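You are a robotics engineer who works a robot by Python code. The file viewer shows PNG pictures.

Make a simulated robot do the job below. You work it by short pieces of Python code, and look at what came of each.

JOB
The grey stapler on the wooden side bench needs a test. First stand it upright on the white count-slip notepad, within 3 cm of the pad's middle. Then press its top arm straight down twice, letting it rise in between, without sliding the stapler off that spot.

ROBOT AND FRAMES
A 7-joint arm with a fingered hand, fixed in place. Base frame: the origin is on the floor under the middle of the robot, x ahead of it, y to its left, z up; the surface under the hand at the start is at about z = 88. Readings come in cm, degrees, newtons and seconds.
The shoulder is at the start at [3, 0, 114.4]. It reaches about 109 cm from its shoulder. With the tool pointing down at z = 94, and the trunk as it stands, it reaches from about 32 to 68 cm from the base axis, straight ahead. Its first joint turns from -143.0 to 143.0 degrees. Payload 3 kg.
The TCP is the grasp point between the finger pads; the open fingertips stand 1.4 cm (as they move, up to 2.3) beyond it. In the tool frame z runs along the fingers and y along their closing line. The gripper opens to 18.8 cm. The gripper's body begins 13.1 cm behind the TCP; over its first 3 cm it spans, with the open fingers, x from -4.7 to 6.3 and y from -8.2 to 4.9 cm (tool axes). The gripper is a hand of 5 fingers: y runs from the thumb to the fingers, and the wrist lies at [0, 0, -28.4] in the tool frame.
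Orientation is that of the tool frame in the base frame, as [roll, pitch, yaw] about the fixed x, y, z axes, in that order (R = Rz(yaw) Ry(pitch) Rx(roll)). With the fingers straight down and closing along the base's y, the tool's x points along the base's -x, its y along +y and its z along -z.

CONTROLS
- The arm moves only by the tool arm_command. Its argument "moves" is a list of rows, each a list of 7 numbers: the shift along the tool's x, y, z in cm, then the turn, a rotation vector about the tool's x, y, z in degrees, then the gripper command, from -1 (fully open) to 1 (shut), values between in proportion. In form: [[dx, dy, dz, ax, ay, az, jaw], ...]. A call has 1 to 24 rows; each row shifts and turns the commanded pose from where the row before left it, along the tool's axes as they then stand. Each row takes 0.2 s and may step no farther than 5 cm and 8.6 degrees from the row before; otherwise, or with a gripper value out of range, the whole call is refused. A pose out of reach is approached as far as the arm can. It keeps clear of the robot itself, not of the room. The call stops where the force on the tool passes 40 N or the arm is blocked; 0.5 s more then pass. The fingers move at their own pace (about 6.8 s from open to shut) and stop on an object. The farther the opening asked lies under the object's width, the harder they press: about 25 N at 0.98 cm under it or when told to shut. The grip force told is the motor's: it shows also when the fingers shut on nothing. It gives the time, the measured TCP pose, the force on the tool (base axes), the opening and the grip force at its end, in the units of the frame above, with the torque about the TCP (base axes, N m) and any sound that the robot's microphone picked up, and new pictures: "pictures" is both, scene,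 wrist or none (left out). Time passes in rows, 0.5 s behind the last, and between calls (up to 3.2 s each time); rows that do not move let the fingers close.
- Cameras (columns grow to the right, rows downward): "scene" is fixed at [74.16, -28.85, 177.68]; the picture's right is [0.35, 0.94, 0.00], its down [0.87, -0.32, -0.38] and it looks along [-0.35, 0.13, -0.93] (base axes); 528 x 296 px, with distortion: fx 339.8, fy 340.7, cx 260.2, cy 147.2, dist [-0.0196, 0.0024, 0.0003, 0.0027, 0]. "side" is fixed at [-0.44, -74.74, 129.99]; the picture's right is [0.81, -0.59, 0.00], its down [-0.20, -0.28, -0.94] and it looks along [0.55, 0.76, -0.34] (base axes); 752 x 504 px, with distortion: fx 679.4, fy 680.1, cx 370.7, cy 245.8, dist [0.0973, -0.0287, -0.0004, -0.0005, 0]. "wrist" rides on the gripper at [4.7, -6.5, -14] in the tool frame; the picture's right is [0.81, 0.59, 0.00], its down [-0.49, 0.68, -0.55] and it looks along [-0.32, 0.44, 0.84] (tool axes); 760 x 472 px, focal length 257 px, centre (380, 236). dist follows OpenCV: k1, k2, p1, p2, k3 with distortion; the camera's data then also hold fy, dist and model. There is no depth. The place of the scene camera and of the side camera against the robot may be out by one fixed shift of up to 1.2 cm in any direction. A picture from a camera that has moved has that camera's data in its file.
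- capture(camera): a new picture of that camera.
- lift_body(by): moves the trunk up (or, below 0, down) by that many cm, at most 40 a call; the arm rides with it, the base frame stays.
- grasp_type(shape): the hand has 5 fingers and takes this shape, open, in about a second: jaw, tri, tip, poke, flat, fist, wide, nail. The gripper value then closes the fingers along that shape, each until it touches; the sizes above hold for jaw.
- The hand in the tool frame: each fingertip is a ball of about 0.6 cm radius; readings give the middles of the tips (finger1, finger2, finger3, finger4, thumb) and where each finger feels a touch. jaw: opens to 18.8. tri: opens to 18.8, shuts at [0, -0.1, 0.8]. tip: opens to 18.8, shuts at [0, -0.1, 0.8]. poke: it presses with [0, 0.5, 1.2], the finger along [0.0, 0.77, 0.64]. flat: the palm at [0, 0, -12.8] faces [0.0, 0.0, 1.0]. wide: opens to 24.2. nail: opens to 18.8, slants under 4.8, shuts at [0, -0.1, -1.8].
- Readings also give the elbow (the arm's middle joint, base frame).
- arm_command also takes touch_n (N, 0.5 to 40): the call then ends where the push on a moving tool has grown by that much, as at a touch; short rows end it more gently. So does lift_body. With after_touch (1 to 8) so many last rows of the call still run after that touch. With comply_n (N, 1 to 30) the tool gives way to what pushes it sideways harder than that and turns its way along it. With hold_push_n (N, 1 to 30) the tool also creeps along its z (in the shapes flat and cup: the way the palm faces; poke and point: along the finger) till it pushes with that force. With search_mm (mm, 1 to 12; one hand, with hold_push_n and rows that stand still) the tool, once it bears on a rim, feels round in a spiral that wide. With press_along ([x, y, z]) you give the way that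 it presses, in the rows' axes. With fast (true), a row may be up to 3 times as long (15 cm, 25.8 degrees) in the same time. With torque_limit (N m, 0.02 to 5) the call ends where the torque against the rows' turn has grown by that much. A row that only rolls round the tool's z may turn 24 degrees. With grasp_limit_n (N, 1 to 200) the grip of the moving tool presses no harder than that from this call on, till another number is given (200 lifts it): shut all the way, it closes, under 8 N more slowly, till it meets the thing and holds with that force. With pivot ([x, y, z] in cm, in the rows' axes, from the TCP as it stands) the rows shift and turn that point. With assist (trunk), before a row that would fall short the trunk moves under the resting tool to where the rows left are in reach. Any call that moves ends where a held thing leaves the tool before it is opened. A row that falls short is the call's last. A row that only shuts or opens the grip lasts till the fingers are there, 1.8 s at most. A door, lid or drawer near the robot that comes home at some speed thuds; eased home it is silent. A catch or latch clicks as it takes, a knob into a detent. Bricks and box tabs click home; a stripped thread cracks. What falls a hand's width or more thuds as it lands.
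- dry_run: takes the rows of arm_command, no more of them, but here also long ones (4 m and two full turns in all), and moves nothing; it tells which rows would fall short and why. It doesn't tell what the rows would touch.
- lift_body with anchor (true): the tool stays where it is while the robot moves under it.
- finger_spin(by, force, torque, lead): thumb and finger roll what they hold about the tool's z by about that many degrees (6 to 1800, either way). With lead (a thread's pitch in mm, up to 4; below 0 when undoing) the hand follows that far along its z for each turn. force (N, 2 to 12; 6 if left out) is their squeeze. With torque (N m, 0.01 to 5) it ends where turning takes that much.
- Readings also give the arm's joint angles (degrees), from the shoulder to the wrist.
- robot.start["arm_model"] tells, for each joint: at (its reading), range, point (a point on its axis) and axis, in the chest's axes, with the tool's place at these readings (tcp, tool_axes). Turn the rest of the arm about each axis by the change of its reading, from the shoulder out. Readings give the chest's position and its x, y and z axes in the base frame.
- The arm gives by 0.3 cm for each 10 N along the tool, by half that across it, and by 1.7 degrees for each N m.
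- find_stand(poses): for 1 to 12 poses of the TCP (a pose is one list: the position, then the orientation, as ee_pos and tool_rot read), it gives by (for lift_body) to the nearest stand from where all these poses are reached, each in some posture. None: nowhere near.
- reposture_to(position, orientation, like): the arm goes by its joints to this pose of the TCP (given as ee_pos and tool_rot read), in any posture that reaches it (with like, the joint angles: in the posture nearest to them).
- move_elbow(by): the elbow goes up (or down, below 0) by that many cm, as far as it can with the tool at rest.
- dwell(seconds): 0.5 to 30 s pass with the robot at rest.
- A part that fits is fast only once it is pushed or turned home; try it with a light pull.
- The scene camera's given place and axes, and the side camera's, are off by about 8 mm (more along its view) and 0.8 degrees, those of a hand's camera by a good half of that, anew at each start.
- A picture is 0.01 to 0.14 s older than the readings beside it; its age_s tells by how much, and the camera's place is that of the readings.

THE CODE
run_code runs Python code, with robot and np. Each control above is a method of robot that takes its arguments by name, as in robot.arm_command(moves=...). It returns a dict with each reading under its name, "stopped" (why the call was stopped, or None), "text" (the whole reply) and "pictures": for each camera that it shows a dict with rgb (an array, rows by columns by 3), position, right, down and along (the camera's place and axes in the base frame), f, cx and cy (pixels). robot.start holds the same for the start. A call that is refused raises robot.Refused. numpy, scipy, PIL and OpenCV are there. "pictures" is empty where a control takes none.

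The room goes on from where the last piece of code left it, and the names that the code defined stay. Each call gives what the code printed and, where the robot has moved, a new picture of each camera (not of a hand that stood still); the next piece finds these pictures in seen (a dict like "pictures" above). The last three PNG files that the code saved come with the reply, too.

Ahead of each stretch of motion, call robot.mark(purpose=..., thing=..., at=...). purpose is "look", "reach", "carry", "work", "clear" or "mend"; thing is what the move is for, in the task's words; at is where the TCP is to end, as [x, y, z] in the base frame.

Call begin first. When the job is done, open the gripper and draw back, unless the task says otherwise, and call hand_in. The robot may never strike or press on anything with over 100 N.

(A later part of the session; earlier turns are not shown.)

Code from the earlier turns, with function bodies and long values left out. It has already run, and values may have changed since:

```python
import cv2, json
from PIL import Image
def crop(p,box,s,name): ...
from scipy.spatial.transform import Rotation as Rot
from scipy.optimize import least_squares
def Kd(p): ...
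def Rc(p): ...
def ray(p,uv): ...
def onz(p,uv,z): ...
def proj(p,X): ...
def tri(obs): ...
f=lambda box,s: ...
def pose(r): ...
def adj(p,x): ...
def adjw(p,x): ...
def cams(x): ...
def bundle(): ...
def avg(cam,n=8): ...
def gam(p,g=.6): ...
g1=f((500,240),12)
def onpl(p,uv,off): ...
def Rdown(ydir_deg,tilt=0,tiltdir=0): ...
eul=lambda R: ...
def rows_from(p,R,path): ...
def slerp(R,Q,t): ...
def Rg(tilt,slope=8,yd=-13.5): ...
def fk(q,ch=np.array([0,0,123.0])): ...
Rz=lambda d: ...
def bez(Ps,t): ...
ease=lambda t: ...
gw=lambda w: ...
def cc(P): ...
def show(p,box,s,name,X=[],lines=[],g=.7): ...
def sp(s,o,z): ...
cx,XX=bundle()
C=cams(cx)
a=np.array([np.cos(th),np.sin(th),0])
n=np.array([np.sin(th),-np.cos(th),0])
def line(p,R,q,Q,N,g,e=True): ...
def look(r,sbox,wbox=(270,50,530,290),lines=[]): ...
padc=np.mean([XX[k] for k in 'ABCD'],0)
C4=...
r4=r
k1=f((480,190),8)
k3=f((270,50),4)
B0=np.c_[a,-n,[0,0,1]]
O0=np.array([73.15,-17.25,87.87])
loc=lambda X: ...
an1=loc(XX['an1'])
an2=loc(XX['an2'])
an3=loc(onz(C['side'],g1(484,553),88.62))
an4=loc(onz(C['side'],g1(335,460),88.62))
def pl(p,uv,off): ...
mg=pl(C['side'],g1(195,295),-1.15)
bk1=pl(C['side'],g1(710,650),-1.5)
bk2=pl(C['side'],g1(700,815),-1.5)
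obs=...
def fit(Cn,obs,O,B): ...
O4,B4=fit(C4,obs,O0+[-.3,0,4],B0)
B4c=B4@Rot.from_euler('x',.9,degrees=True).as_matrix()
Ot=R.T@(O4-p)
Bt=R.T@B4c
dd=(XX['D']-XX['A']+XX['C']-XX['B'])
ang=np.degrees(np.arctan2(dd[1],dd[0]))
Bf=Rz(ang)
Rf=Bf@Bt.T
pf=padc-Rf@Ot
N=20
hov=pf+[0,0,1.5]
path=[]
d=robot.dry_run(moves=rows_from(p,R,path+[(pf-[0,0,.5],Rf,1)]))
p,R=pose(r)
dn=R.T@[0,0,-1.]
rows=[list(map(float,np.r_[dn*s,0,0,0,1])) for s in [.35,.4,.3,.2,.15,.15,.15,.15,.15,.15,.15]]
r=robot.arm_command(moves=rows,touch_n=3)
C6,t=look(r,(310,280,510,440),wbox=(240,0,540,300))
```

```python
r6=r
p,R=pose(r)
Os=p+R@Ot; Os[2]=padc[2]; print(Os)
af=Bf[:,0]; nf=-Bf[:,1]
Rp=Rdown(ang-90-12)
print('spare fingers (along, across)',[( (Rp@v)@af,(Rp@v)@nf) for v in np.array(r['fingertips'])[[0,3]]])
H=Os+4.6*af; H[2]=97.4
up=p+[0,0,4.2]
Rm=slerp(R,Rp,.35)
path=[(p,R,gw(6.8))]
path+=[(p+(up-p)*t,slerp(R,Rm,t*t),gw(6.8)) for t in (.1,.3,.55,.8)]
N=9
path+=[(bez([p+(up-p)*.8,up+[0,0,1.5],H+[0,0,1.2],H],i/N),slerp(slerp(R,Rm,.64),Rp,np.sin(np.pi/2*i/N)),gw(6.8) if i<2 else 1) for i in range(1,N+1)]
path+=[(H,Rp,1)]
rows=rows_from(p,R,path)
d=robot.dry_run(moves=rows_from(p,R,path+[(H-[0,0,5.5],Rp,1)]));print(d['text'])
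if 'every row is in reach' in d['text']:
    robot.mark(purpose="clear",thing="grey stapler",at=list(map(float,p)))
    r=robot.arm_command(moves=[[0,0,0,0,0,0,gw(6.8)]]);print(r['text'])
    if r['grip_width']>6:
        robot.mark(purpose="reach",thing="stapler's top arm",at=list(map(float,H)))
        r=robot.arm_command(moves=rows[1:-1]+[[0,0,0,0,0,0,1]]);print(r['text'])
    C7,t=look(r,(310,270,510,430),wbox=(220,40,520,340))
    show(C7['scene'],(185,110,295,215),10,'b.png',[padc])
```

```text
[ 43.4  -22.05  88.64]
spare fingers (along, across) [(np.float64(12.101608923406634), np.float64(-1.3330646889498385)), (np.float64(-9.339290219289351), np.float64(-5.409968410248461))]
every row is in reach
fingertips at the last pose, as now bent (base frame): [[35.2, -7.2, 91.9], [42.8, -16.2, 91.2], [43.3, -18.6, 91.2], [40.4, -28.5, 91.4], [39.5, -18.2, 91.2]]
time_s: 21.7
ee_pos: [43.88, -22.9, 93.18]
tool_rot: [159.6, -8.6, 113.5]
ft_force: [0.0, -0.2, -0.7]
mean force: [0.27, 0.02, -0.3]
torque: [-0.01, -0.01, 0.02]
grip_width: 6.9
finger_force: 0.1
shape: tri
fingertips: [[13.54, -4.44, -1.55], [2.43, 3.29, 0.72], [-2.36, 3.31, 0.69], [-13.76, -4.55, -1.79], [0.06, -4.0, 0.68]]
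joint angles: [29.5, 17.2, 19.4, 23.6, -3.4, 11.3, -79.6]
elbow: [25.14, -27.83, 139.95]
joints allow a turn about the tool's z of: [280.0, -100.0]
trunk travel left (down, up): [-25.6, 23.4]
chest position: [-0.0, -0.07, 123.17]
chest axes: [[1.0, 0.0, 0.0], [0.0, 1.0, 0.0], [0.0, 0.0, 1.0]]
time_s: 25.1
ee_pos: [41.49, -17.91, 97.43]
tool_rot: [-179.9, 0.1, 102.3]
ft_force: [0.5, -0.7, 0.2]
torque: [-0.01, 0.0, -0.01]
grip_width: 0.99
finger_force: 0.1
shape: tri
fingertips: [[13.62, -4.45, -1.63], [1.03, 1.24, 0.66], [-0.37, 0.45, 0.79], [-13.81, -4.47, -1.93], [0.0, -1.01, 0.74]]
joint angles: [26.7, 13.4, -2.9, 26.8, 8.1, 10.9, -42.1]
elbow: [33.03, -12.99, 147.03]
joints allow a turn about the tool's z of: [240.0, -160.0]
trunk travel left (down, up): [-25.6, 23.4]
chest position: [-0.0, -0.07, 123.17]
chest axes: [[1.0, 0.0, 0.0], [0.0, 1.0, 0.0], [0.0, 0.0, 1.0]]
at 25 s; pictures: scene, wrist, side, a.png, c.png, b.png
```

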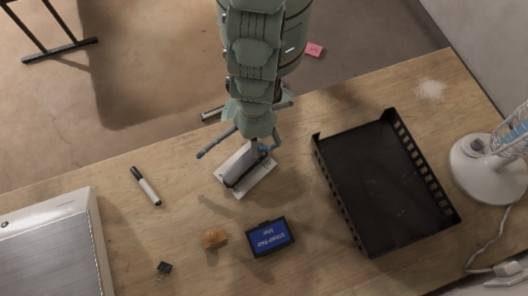

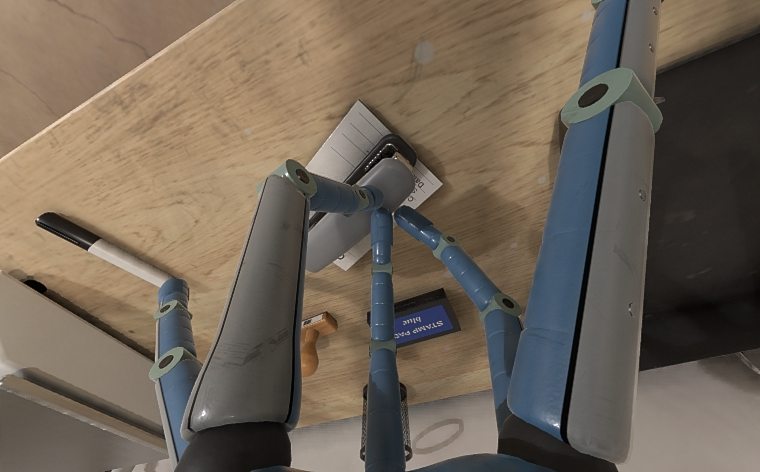

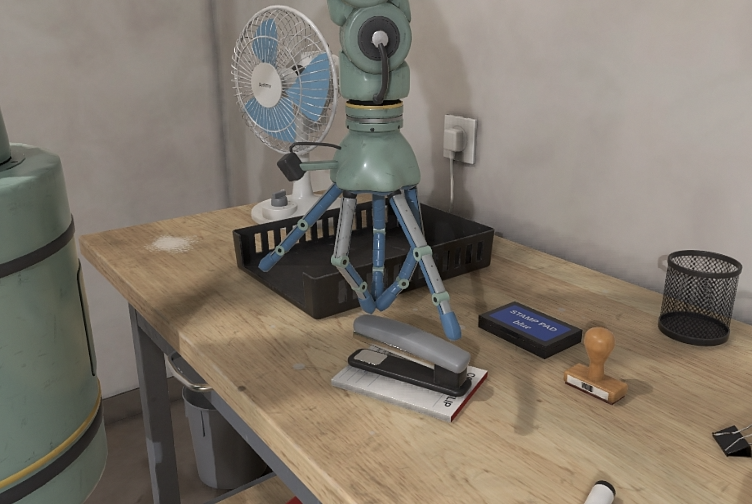

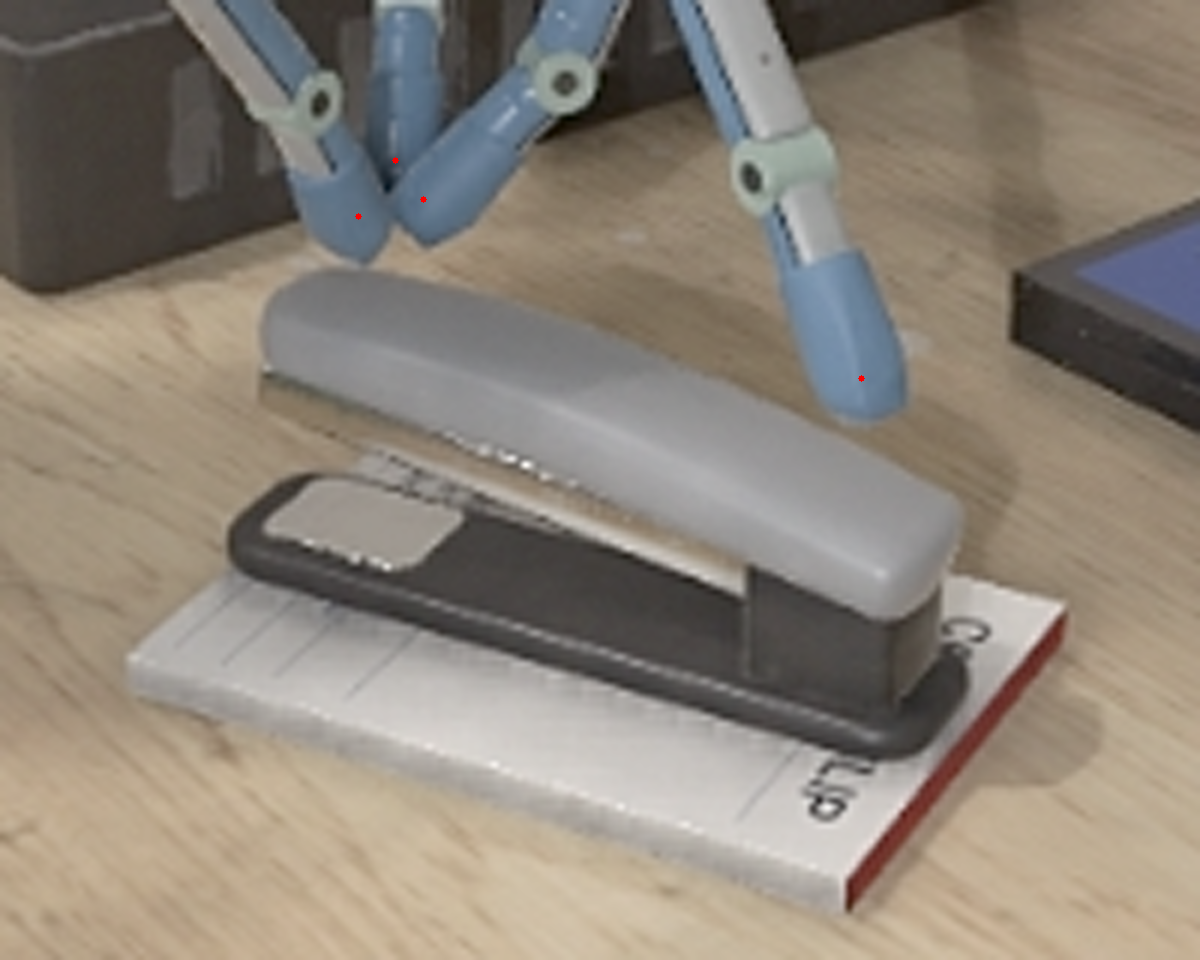

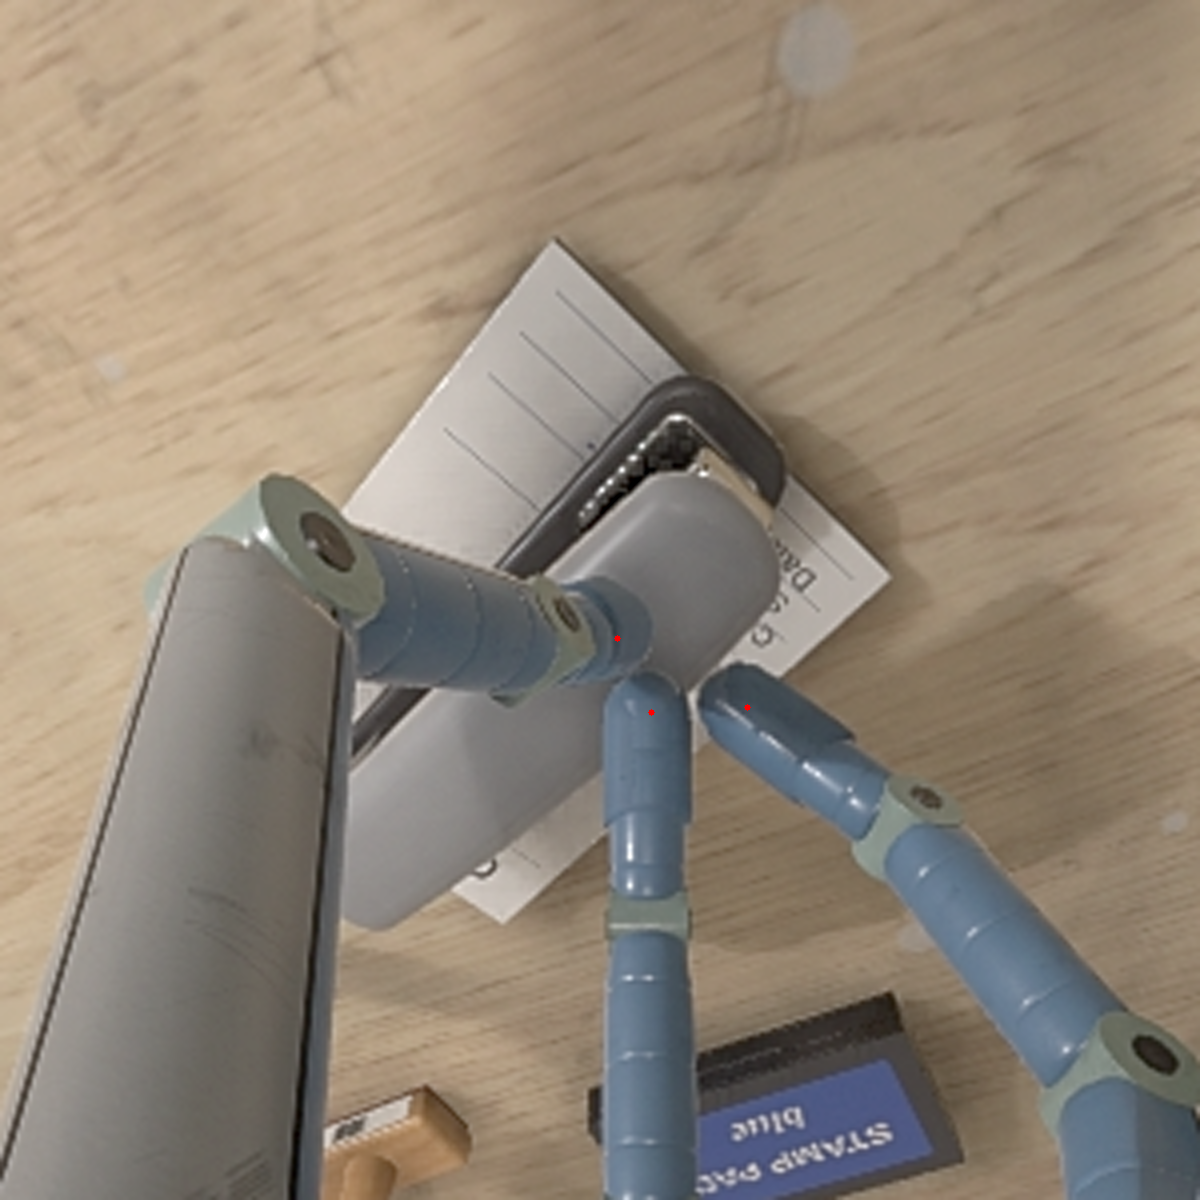

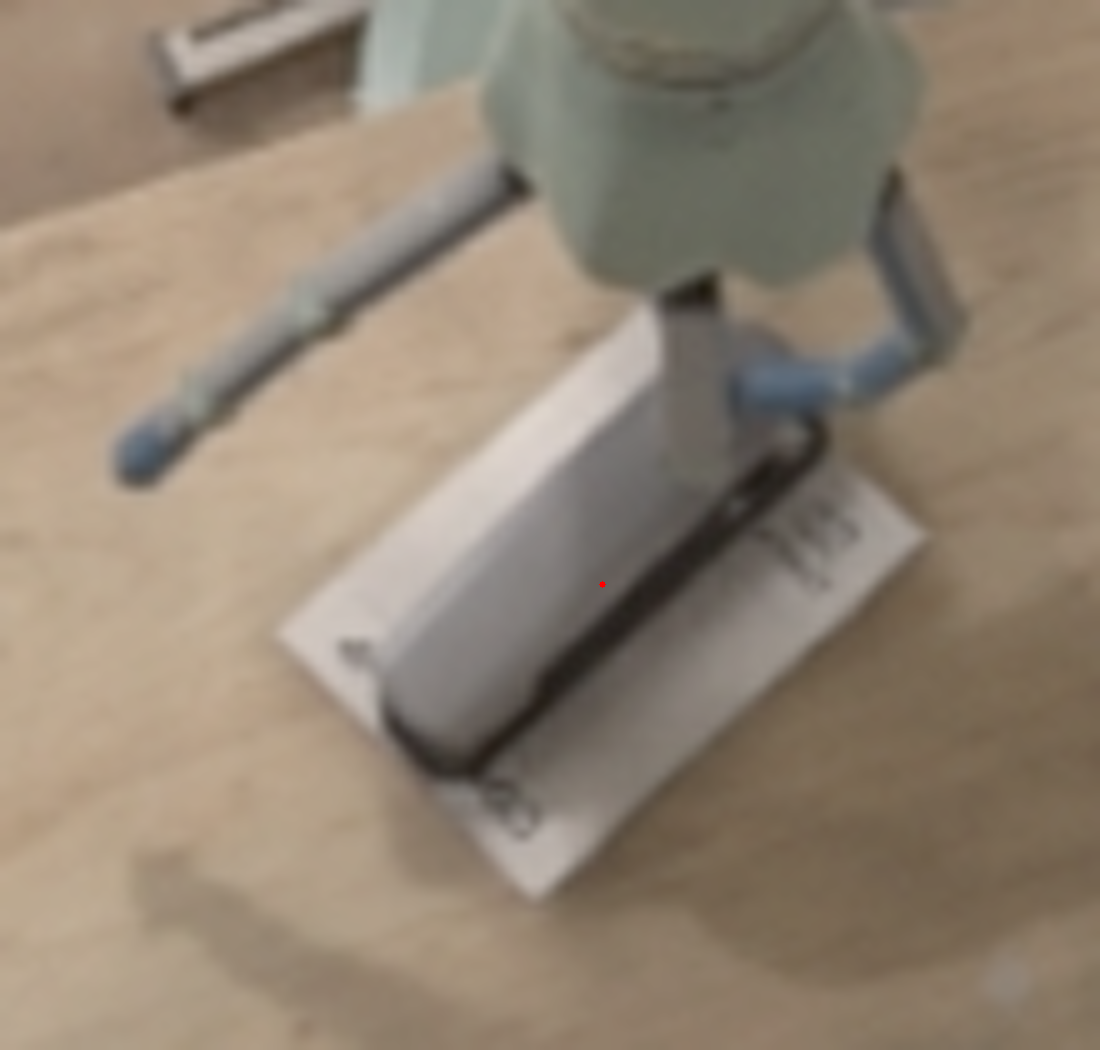

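```python
r7=r
m1=f((310,270),6);m3=f((220,40),4)
obs=[('side',an1,m1(400,574)),('side',an2,m1(255,530)),('side',an3,m1(474,513)),('side',an4,m1(323,473)),('side',mg,m1(259,403)),('side',bk1,m1(748,567)),('side',bk2,m1(745,672)),
('wrist',an2,m3(680,408)),('wrist',mg,m3(703,447))]
O7,B7=fit(C7,obs,Os,Bf);print(O7,padc)
print([onz(C7['wrist'],m3(*u),padc[2])-XX[k] for k,u in (('D',(556,240)),('C',(892,577)),('B',(503,924)))])
p,R=pose(r)
robot.mark(purpose="work",thing="stapler's top arm (first press)",at=[41.4,-17.7,93.3])
def prow(v,g=1): return list(map(float,np.r_[Rp.T@np.array(v),0,0,0,g]))
Z=np.array([0,0,1.])
rows=[prow(-s*Z) for s in (.4,.5,.4,.3)]+[prow(-s*Z+.1*s*af) for s in (.3,.3,.3,.3,.3,.25,.2,.2,.2)]+[prow(-.15*Z)]*7
r=robot.arm_command(moves=rows,touch_n=24);print(r['text'])
C8,t=look(r,(310,270,510,430),wbox=(220,40,520,340))
```

```text
[-0.12 -0.11  0.25 -0.23  1.2  -1.75] [-0.33 -0.17 -0.01  0.23 -2.13  0.45  0.49  0.55  0.03  0.47 -0.82 -0.
  0.44 -0.8   1.6   0.2  -1.66  1.3 ]
[ 43.28 -22.16  88.88] [ 43.41 -22.    88.64]
[array([-0.07,  0.03,  0.  ]), array([-0.07, -0.01,  0.  ]), array([-0.05, -0.11, -0.  ])]
time_s: 28.5
ee_pos: [41.35, -17.52, 94.48]
tool_rot: [-179.9, 0.0, 102.3]
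ft_force: [-1.7, 0.8, 4.6]
torque: [0.01, 0.04, -0.02]
grip_width: 0.0
finger_force: 16.2
shape: tri
fingertips: [[11.76, -3.83, -0.13], [0.39, 0.65, 0.71], [-0.16, 0.24, 0.69], [-10.5, -3.32, 0.43], [-0.07, -0.33, 0.76]]
joint angles: [26.2, 14.7, -2.6, 27.0, 7.9, 9.3, -41.8]
elbow: [34.05, -13.36, 145.05]
joints allow a turn about the tool's z of: [240.0, -160.0]
trunk travel left (down, up): [-25.6, 23.4]
chest position: [-0.01, -0.07, 123.16]
chest axes: [[1.0, 0.0, 0.0001], [0.0, 1.0, 0.0], [-0.0001, 0.0, 1.0]]
heard: thud
stopped in row 14: the force on the tool changed by as much as was asked; the commanded pose now lies on the row's line, as far along as the tool got
at 29 s; pictures: scene, wrist, side, a.png, c.png
```

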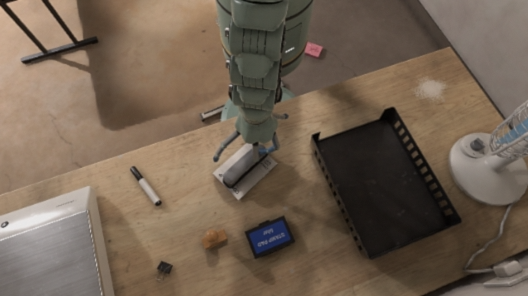

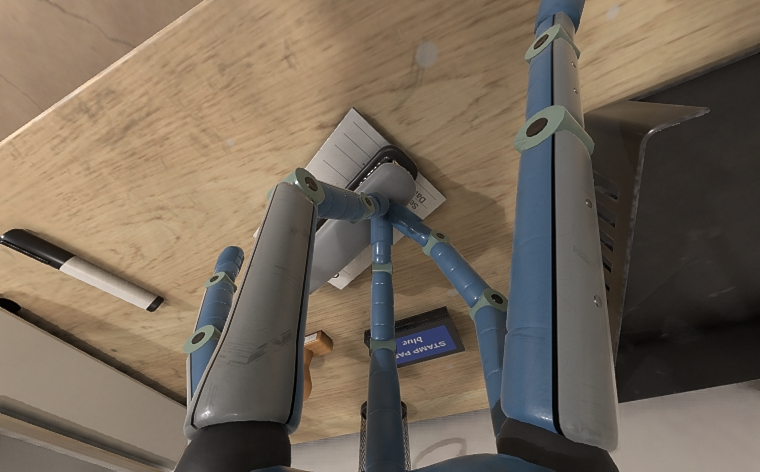

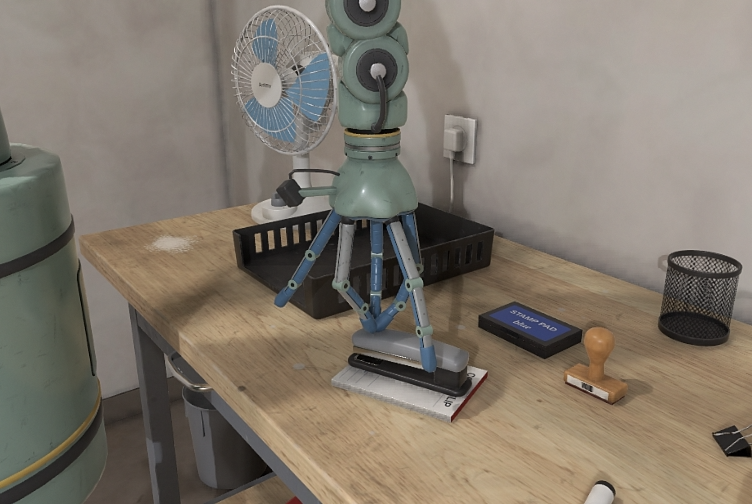

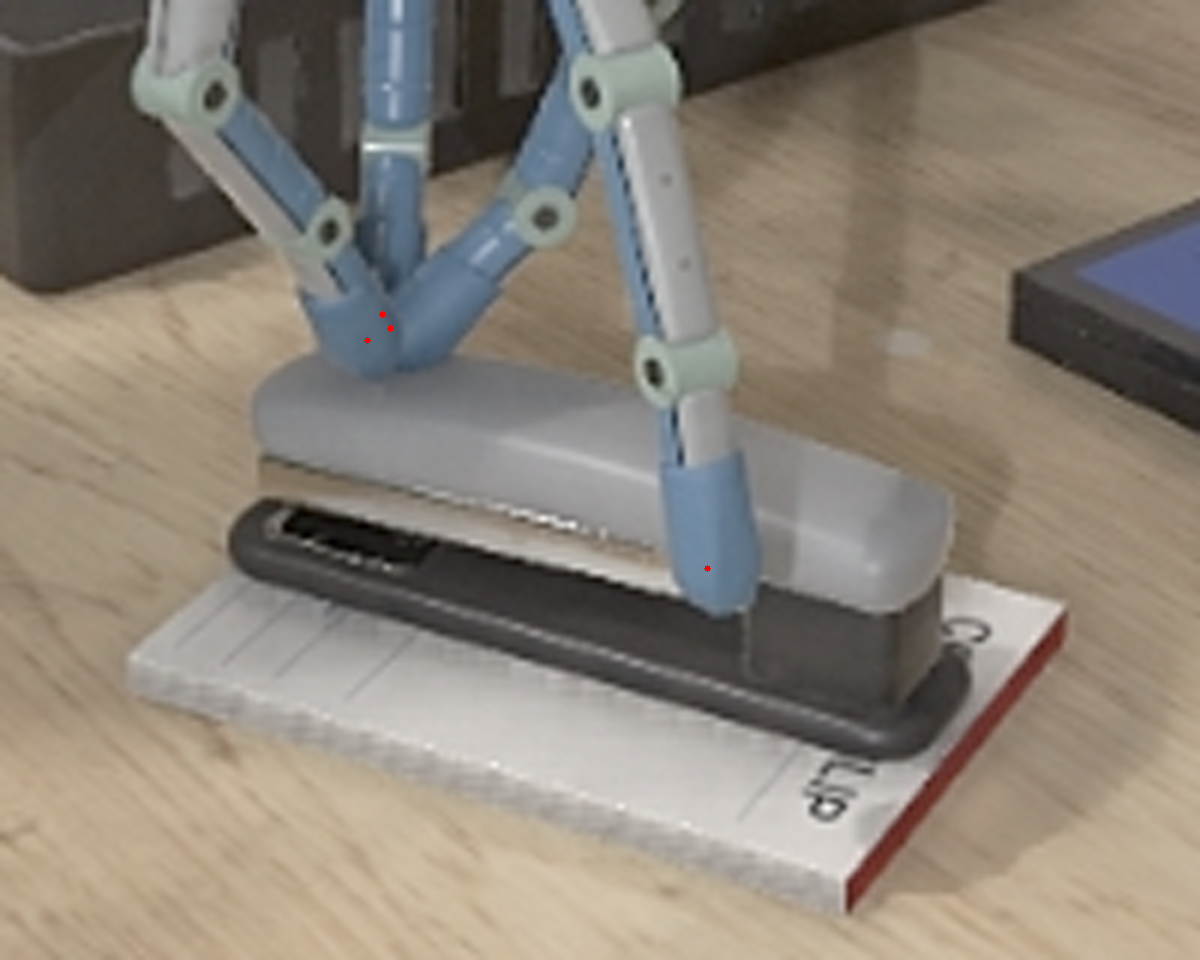

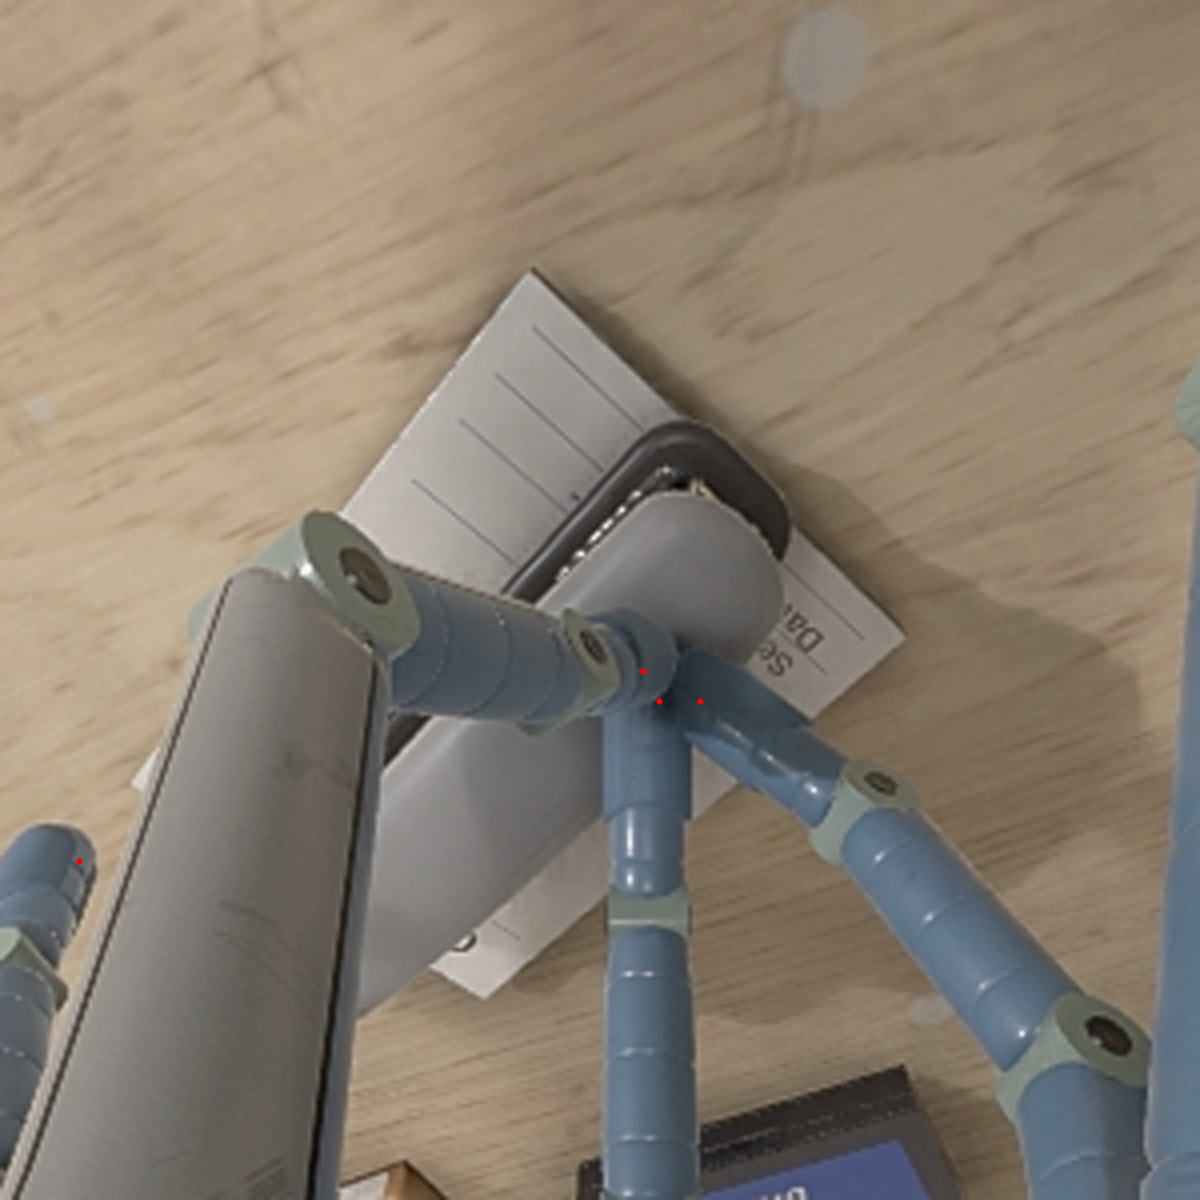

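```python
r8=r
box=(340,305,410,375)
ims=[cv2.resize(gam(c['side'])[box[1]:box[3],box[0]:box[2]],None,fx=12,fy=12,interpolation=cv2.INTER_CUBIC) for c in (C7,C8)]
Image.fromarray(np.hstack(ims)).save('a.png')
def pl2(p,uv,off):
    o,v=ray(p,uv); X=o+v*(off-(o-Os)@nf)/(v@nf); return np.array([(X-Os)@af,X[2]-Os[2]])
for nm,u,off in [('mag rest',(259,403),-1.15),('mag now',(259,490),-1.15),('anvil near edge',(320,551),-1.3),('cap low rest',(266,371),-1.5),('cap low now',(264,453),-1.5)]:
    print(nm,pl2(C8['side'],m1(*u),off))
for u in [(320,551),(400,493)]:
    X=onz(C8['side'],m1(*u),padc[2]+.75);print((X-Os)@af,(X-Os)@nf)
```

```text
mag rest [6.95 3.59]
mag now [6.98 1.68]
anvil near edge [5.51 0.81]
cap low rest [6.56 4.54]
cap low now [6.64 2.75]
5.563923333198897 -1.2085601603386038
5.323918173249633 1.546112897640534
at 29 s; pictures: a.png
```

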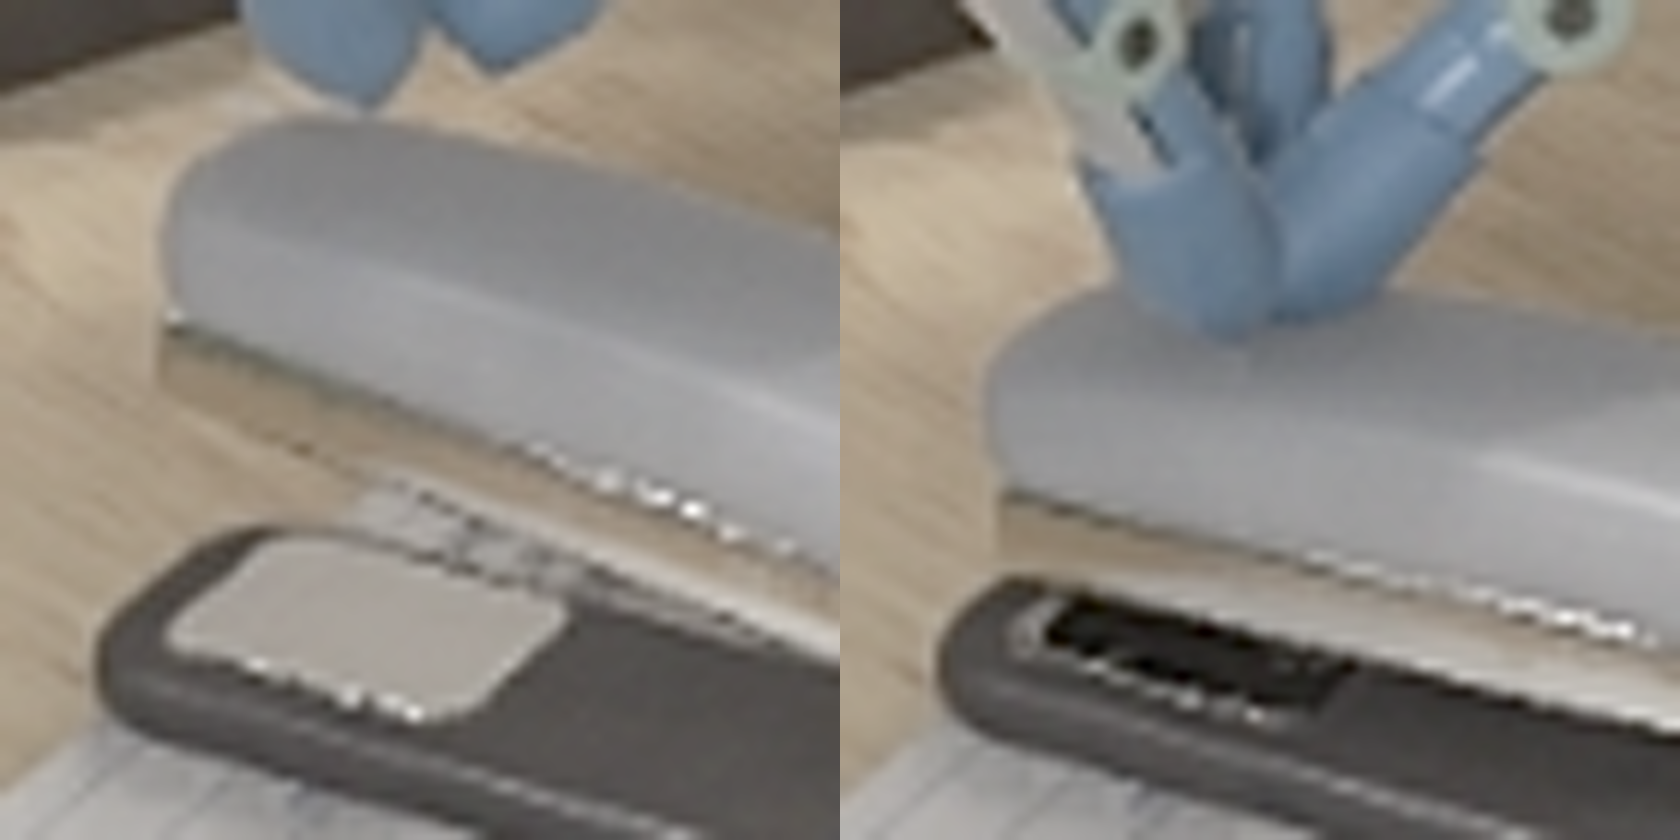

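```python
rows=[prow(-.25*Z+.02*af)]*4
r=robot.arm_command(moves=rows);print(r['text'])
C9,t=look(r,(310,270,510,430),wbox=(220,40,520,340))
ims=[cv2.resize(gam(c['side'])[box[1]:box[3],box[0]:box[2]],None,fx=12,fy=12,interpolation=cv2.INTER_CUBIC) for c in (C8,C9)]
Image.fromarray(np.hstack(ims)).save('b.png')
```

```text
time_s: 29.8
ee_pos: [41.44, -17.46, 94.45]
tool_rot: [179.8, 0.4, 102.3]
ft_force: [-1.1, 2.0, 25.8]
torque: [-0.06, 0.0, 0.0]
grip_width: 0.19
finger_force: 16.6
shape: tri
fingertips: [[11.1, -3.56, 0.17], [0.39, 0.65, 0.71], [-0.19, 0.27, 0.62], [-10.5, -3.32, 0.43], [0.01, -0.33, 0.66]]
joint angles: [26.1, 14.8, -2.6, 27.1, 7.8, 9.0, -41.7]
elbow: [33.98, -13.39, 144.71]
joints allow a turn about the tool's z of: [240.0, -170.0]
trunk travel left (down, up): [-25.6, 23.4]
chest position: [-0.12, 0.09, 123.15]
chest axes: [[1.0, 0.0, 0.001], [0.0, 1.0, -0.0005], [-0.001, 0.0005, 1.0]]
at 30 s; pictures: scene, wrist, side, a.png, c.png, b.png
```

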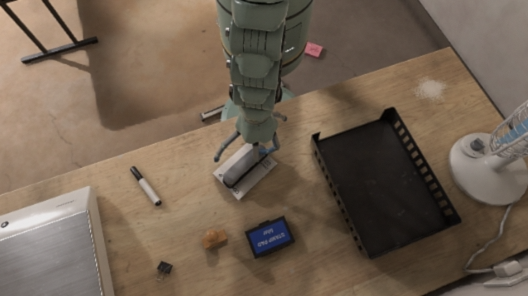

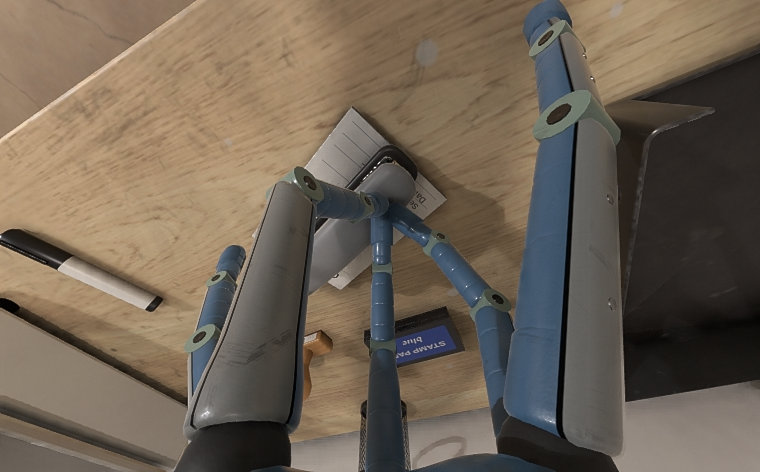

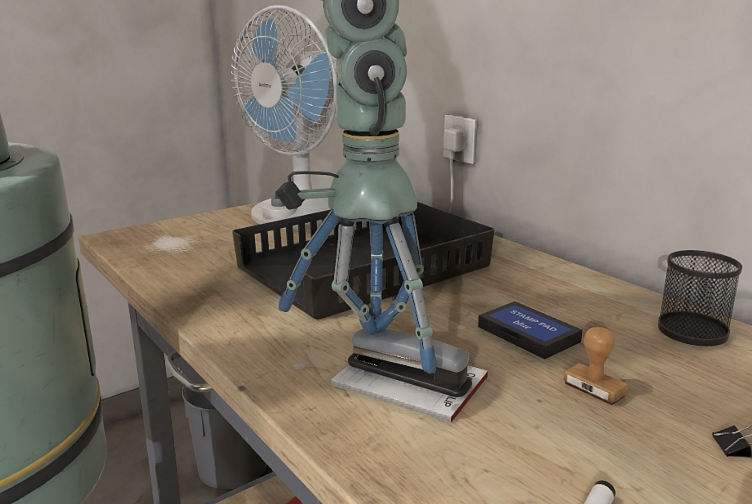

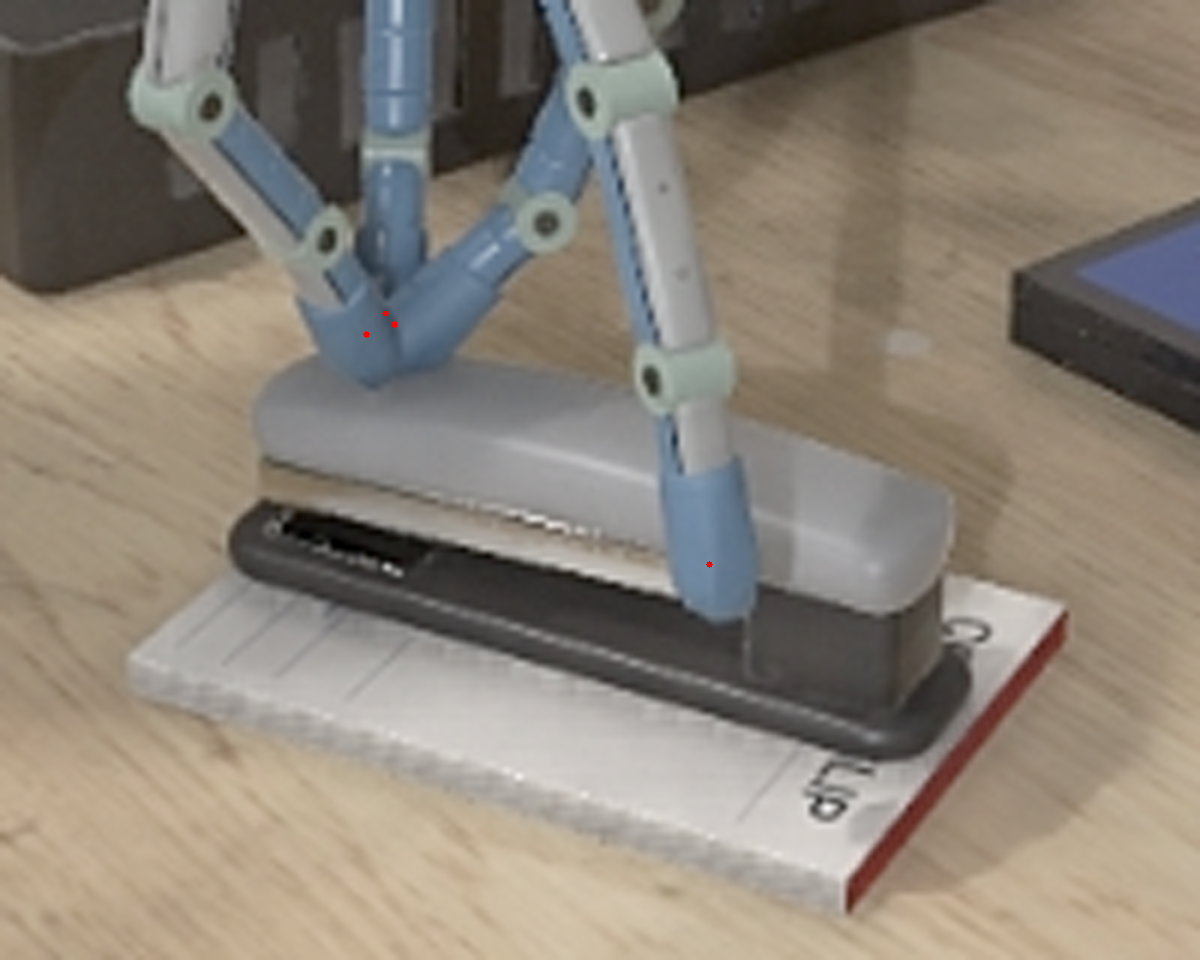

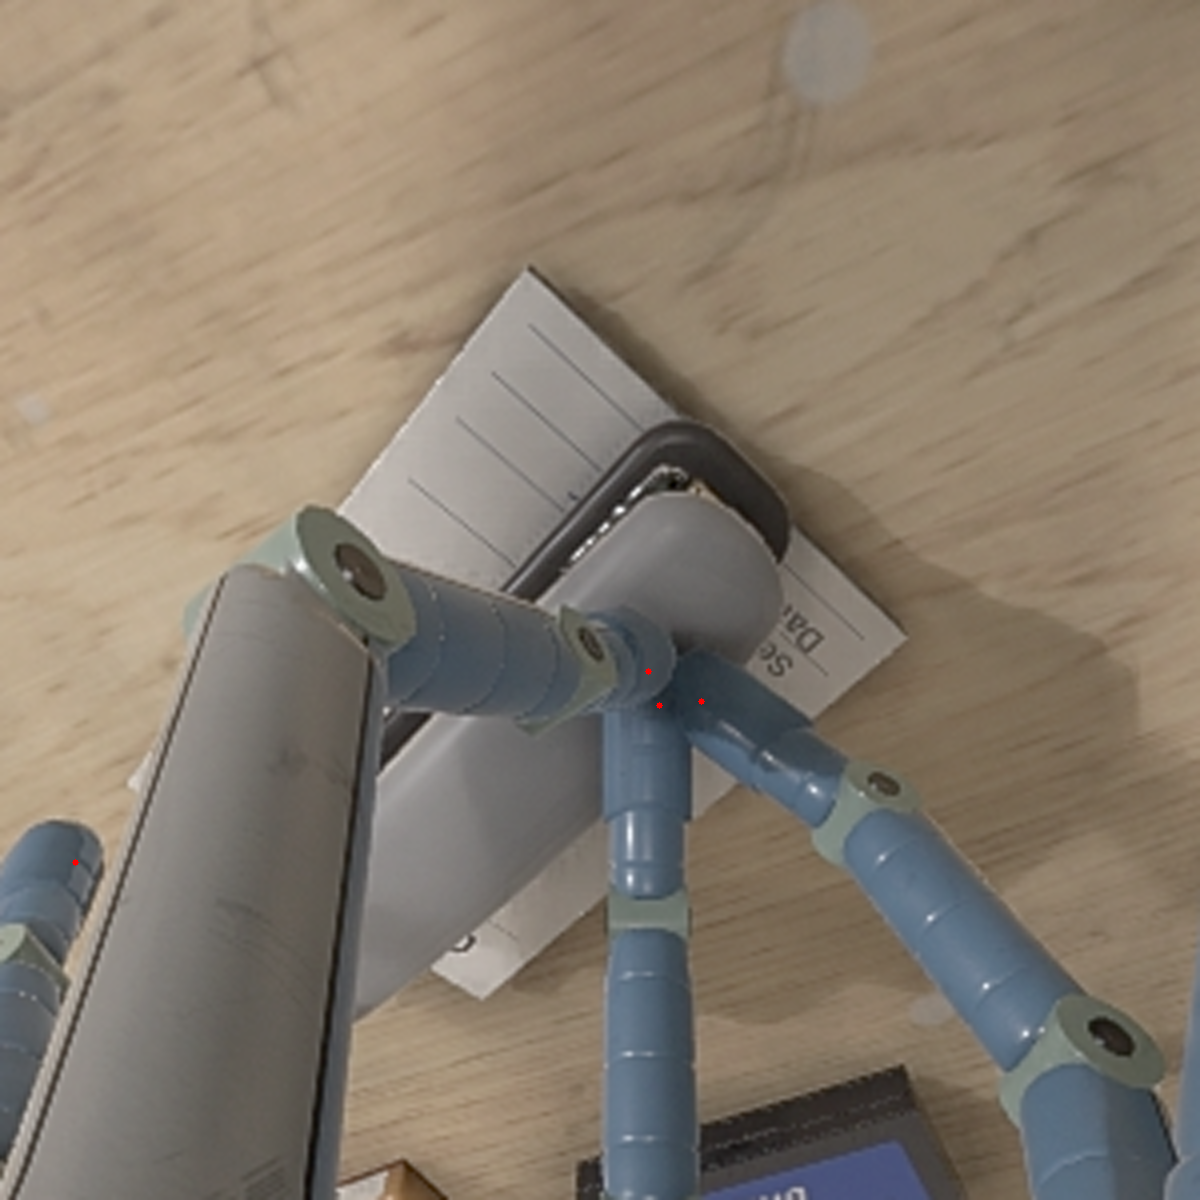

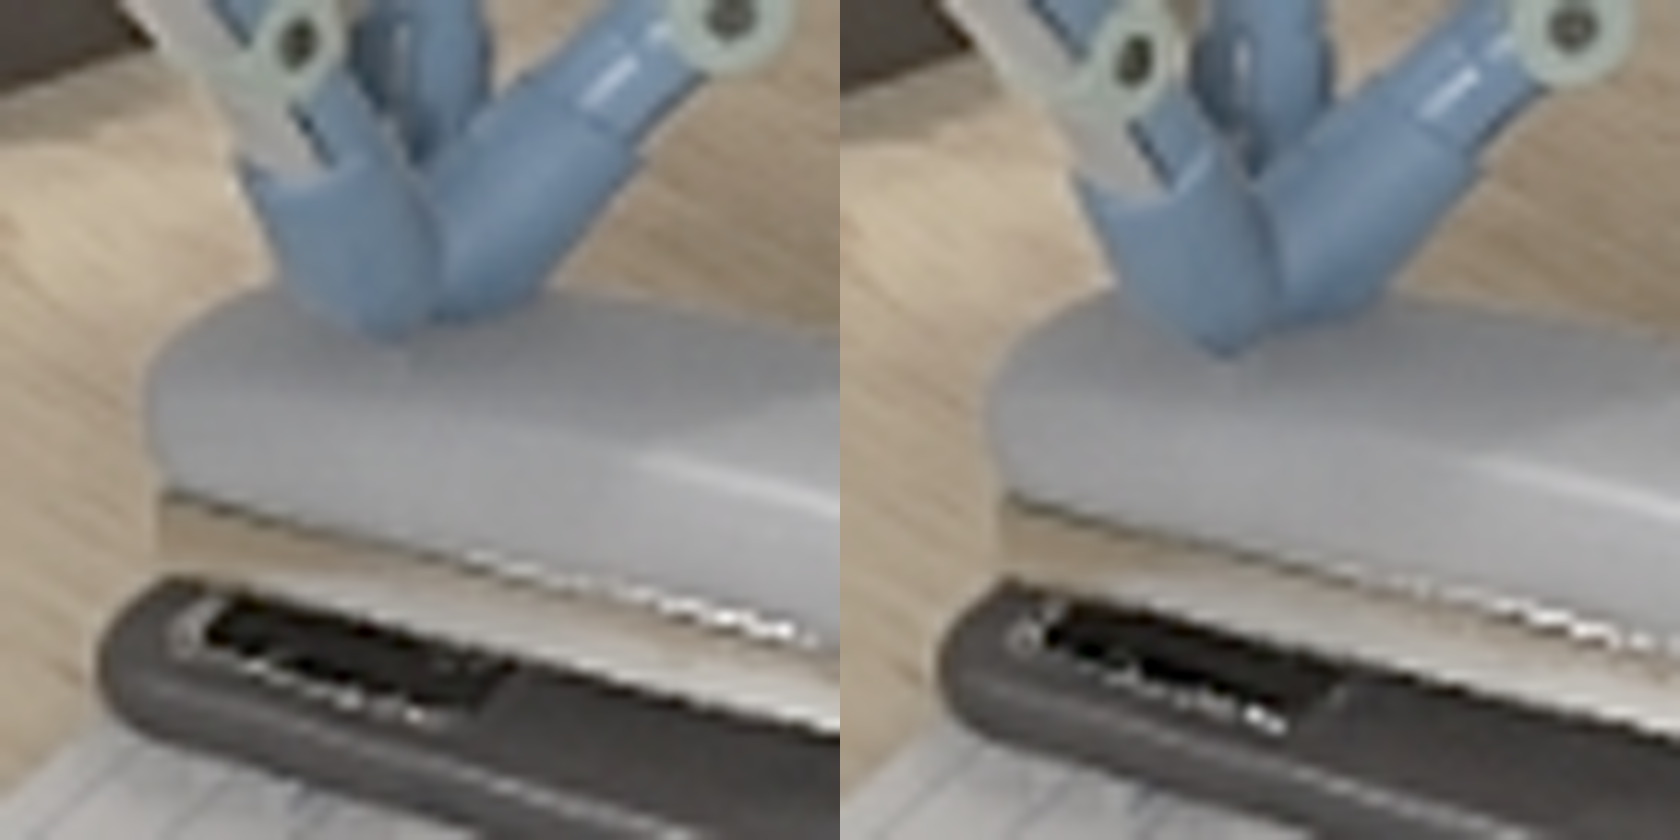

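```python
robot.mark(purpose="work",thing="stapler's top arm (let it rise)",at=[41.5,-17.85,96.8])
rows=[prow(.4*Z-.04*af),prow(.6*Z-.04*af),prow(.7*Z-.09*af),prow(.7*Z-.09*af),prow(.6*Z-.04*af),prow(.35*Z)]
r=robot.arm_command(moves=rows);print(r['text'])
C10,t=look(r,(310,270,510,430),wbox=(220,40,520,340))
ims=[cv2.resize(gam(c['side'])[box[1]:box[3],box[0]:box[2]],None,fx=12,fy=12,interpolation=cv2.INTER_CUBIC) for c in (C7,C10)]
Image.fromarray(np.hstack(ims)).save('b.png')
```

```text
time_s: 30.9
ee_pos: [41.17, -17.62, 95.65]
tool_rot: [-179.8, 0.1, 102.4]
ft_force: [-1.5, -0.3, 2.1]
torque: [-0.01, -0.02, 0.0]
grip_width: 0.0
finger_force: 15.6
shape: tri
fingertips: [[10.21, -3.29, 0.46], [0.39, 0.65, 0.71], [-0.36, 0.4, 0.82], [-10.25, -3.28, 0.61], [-0.1, -0.18, 0.63]]
joint angles: [26.3, 14.2, -2.6, 27.0, 7.5, 9.8, -41.7]
elbow: [33.57, -13.33, 145.86]
joints allow a turn about the tool's z of: [240.0, -160.0]
trunk travel left (down, up): [-25.5, 23.5]
chest position: [-0.02, -0.01, 123.17]
chest axes: [[1.0, 0.0, 0.0002], [0.0, 1.0, -0.0001], [-0.0002, 0.0001, 1.0]]
stopped in row 4: the held thing left the tool; the commanded pose is now the measured one
at 31 s; pictures: scene, wrist, side, a.png, c.png, b.png
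```

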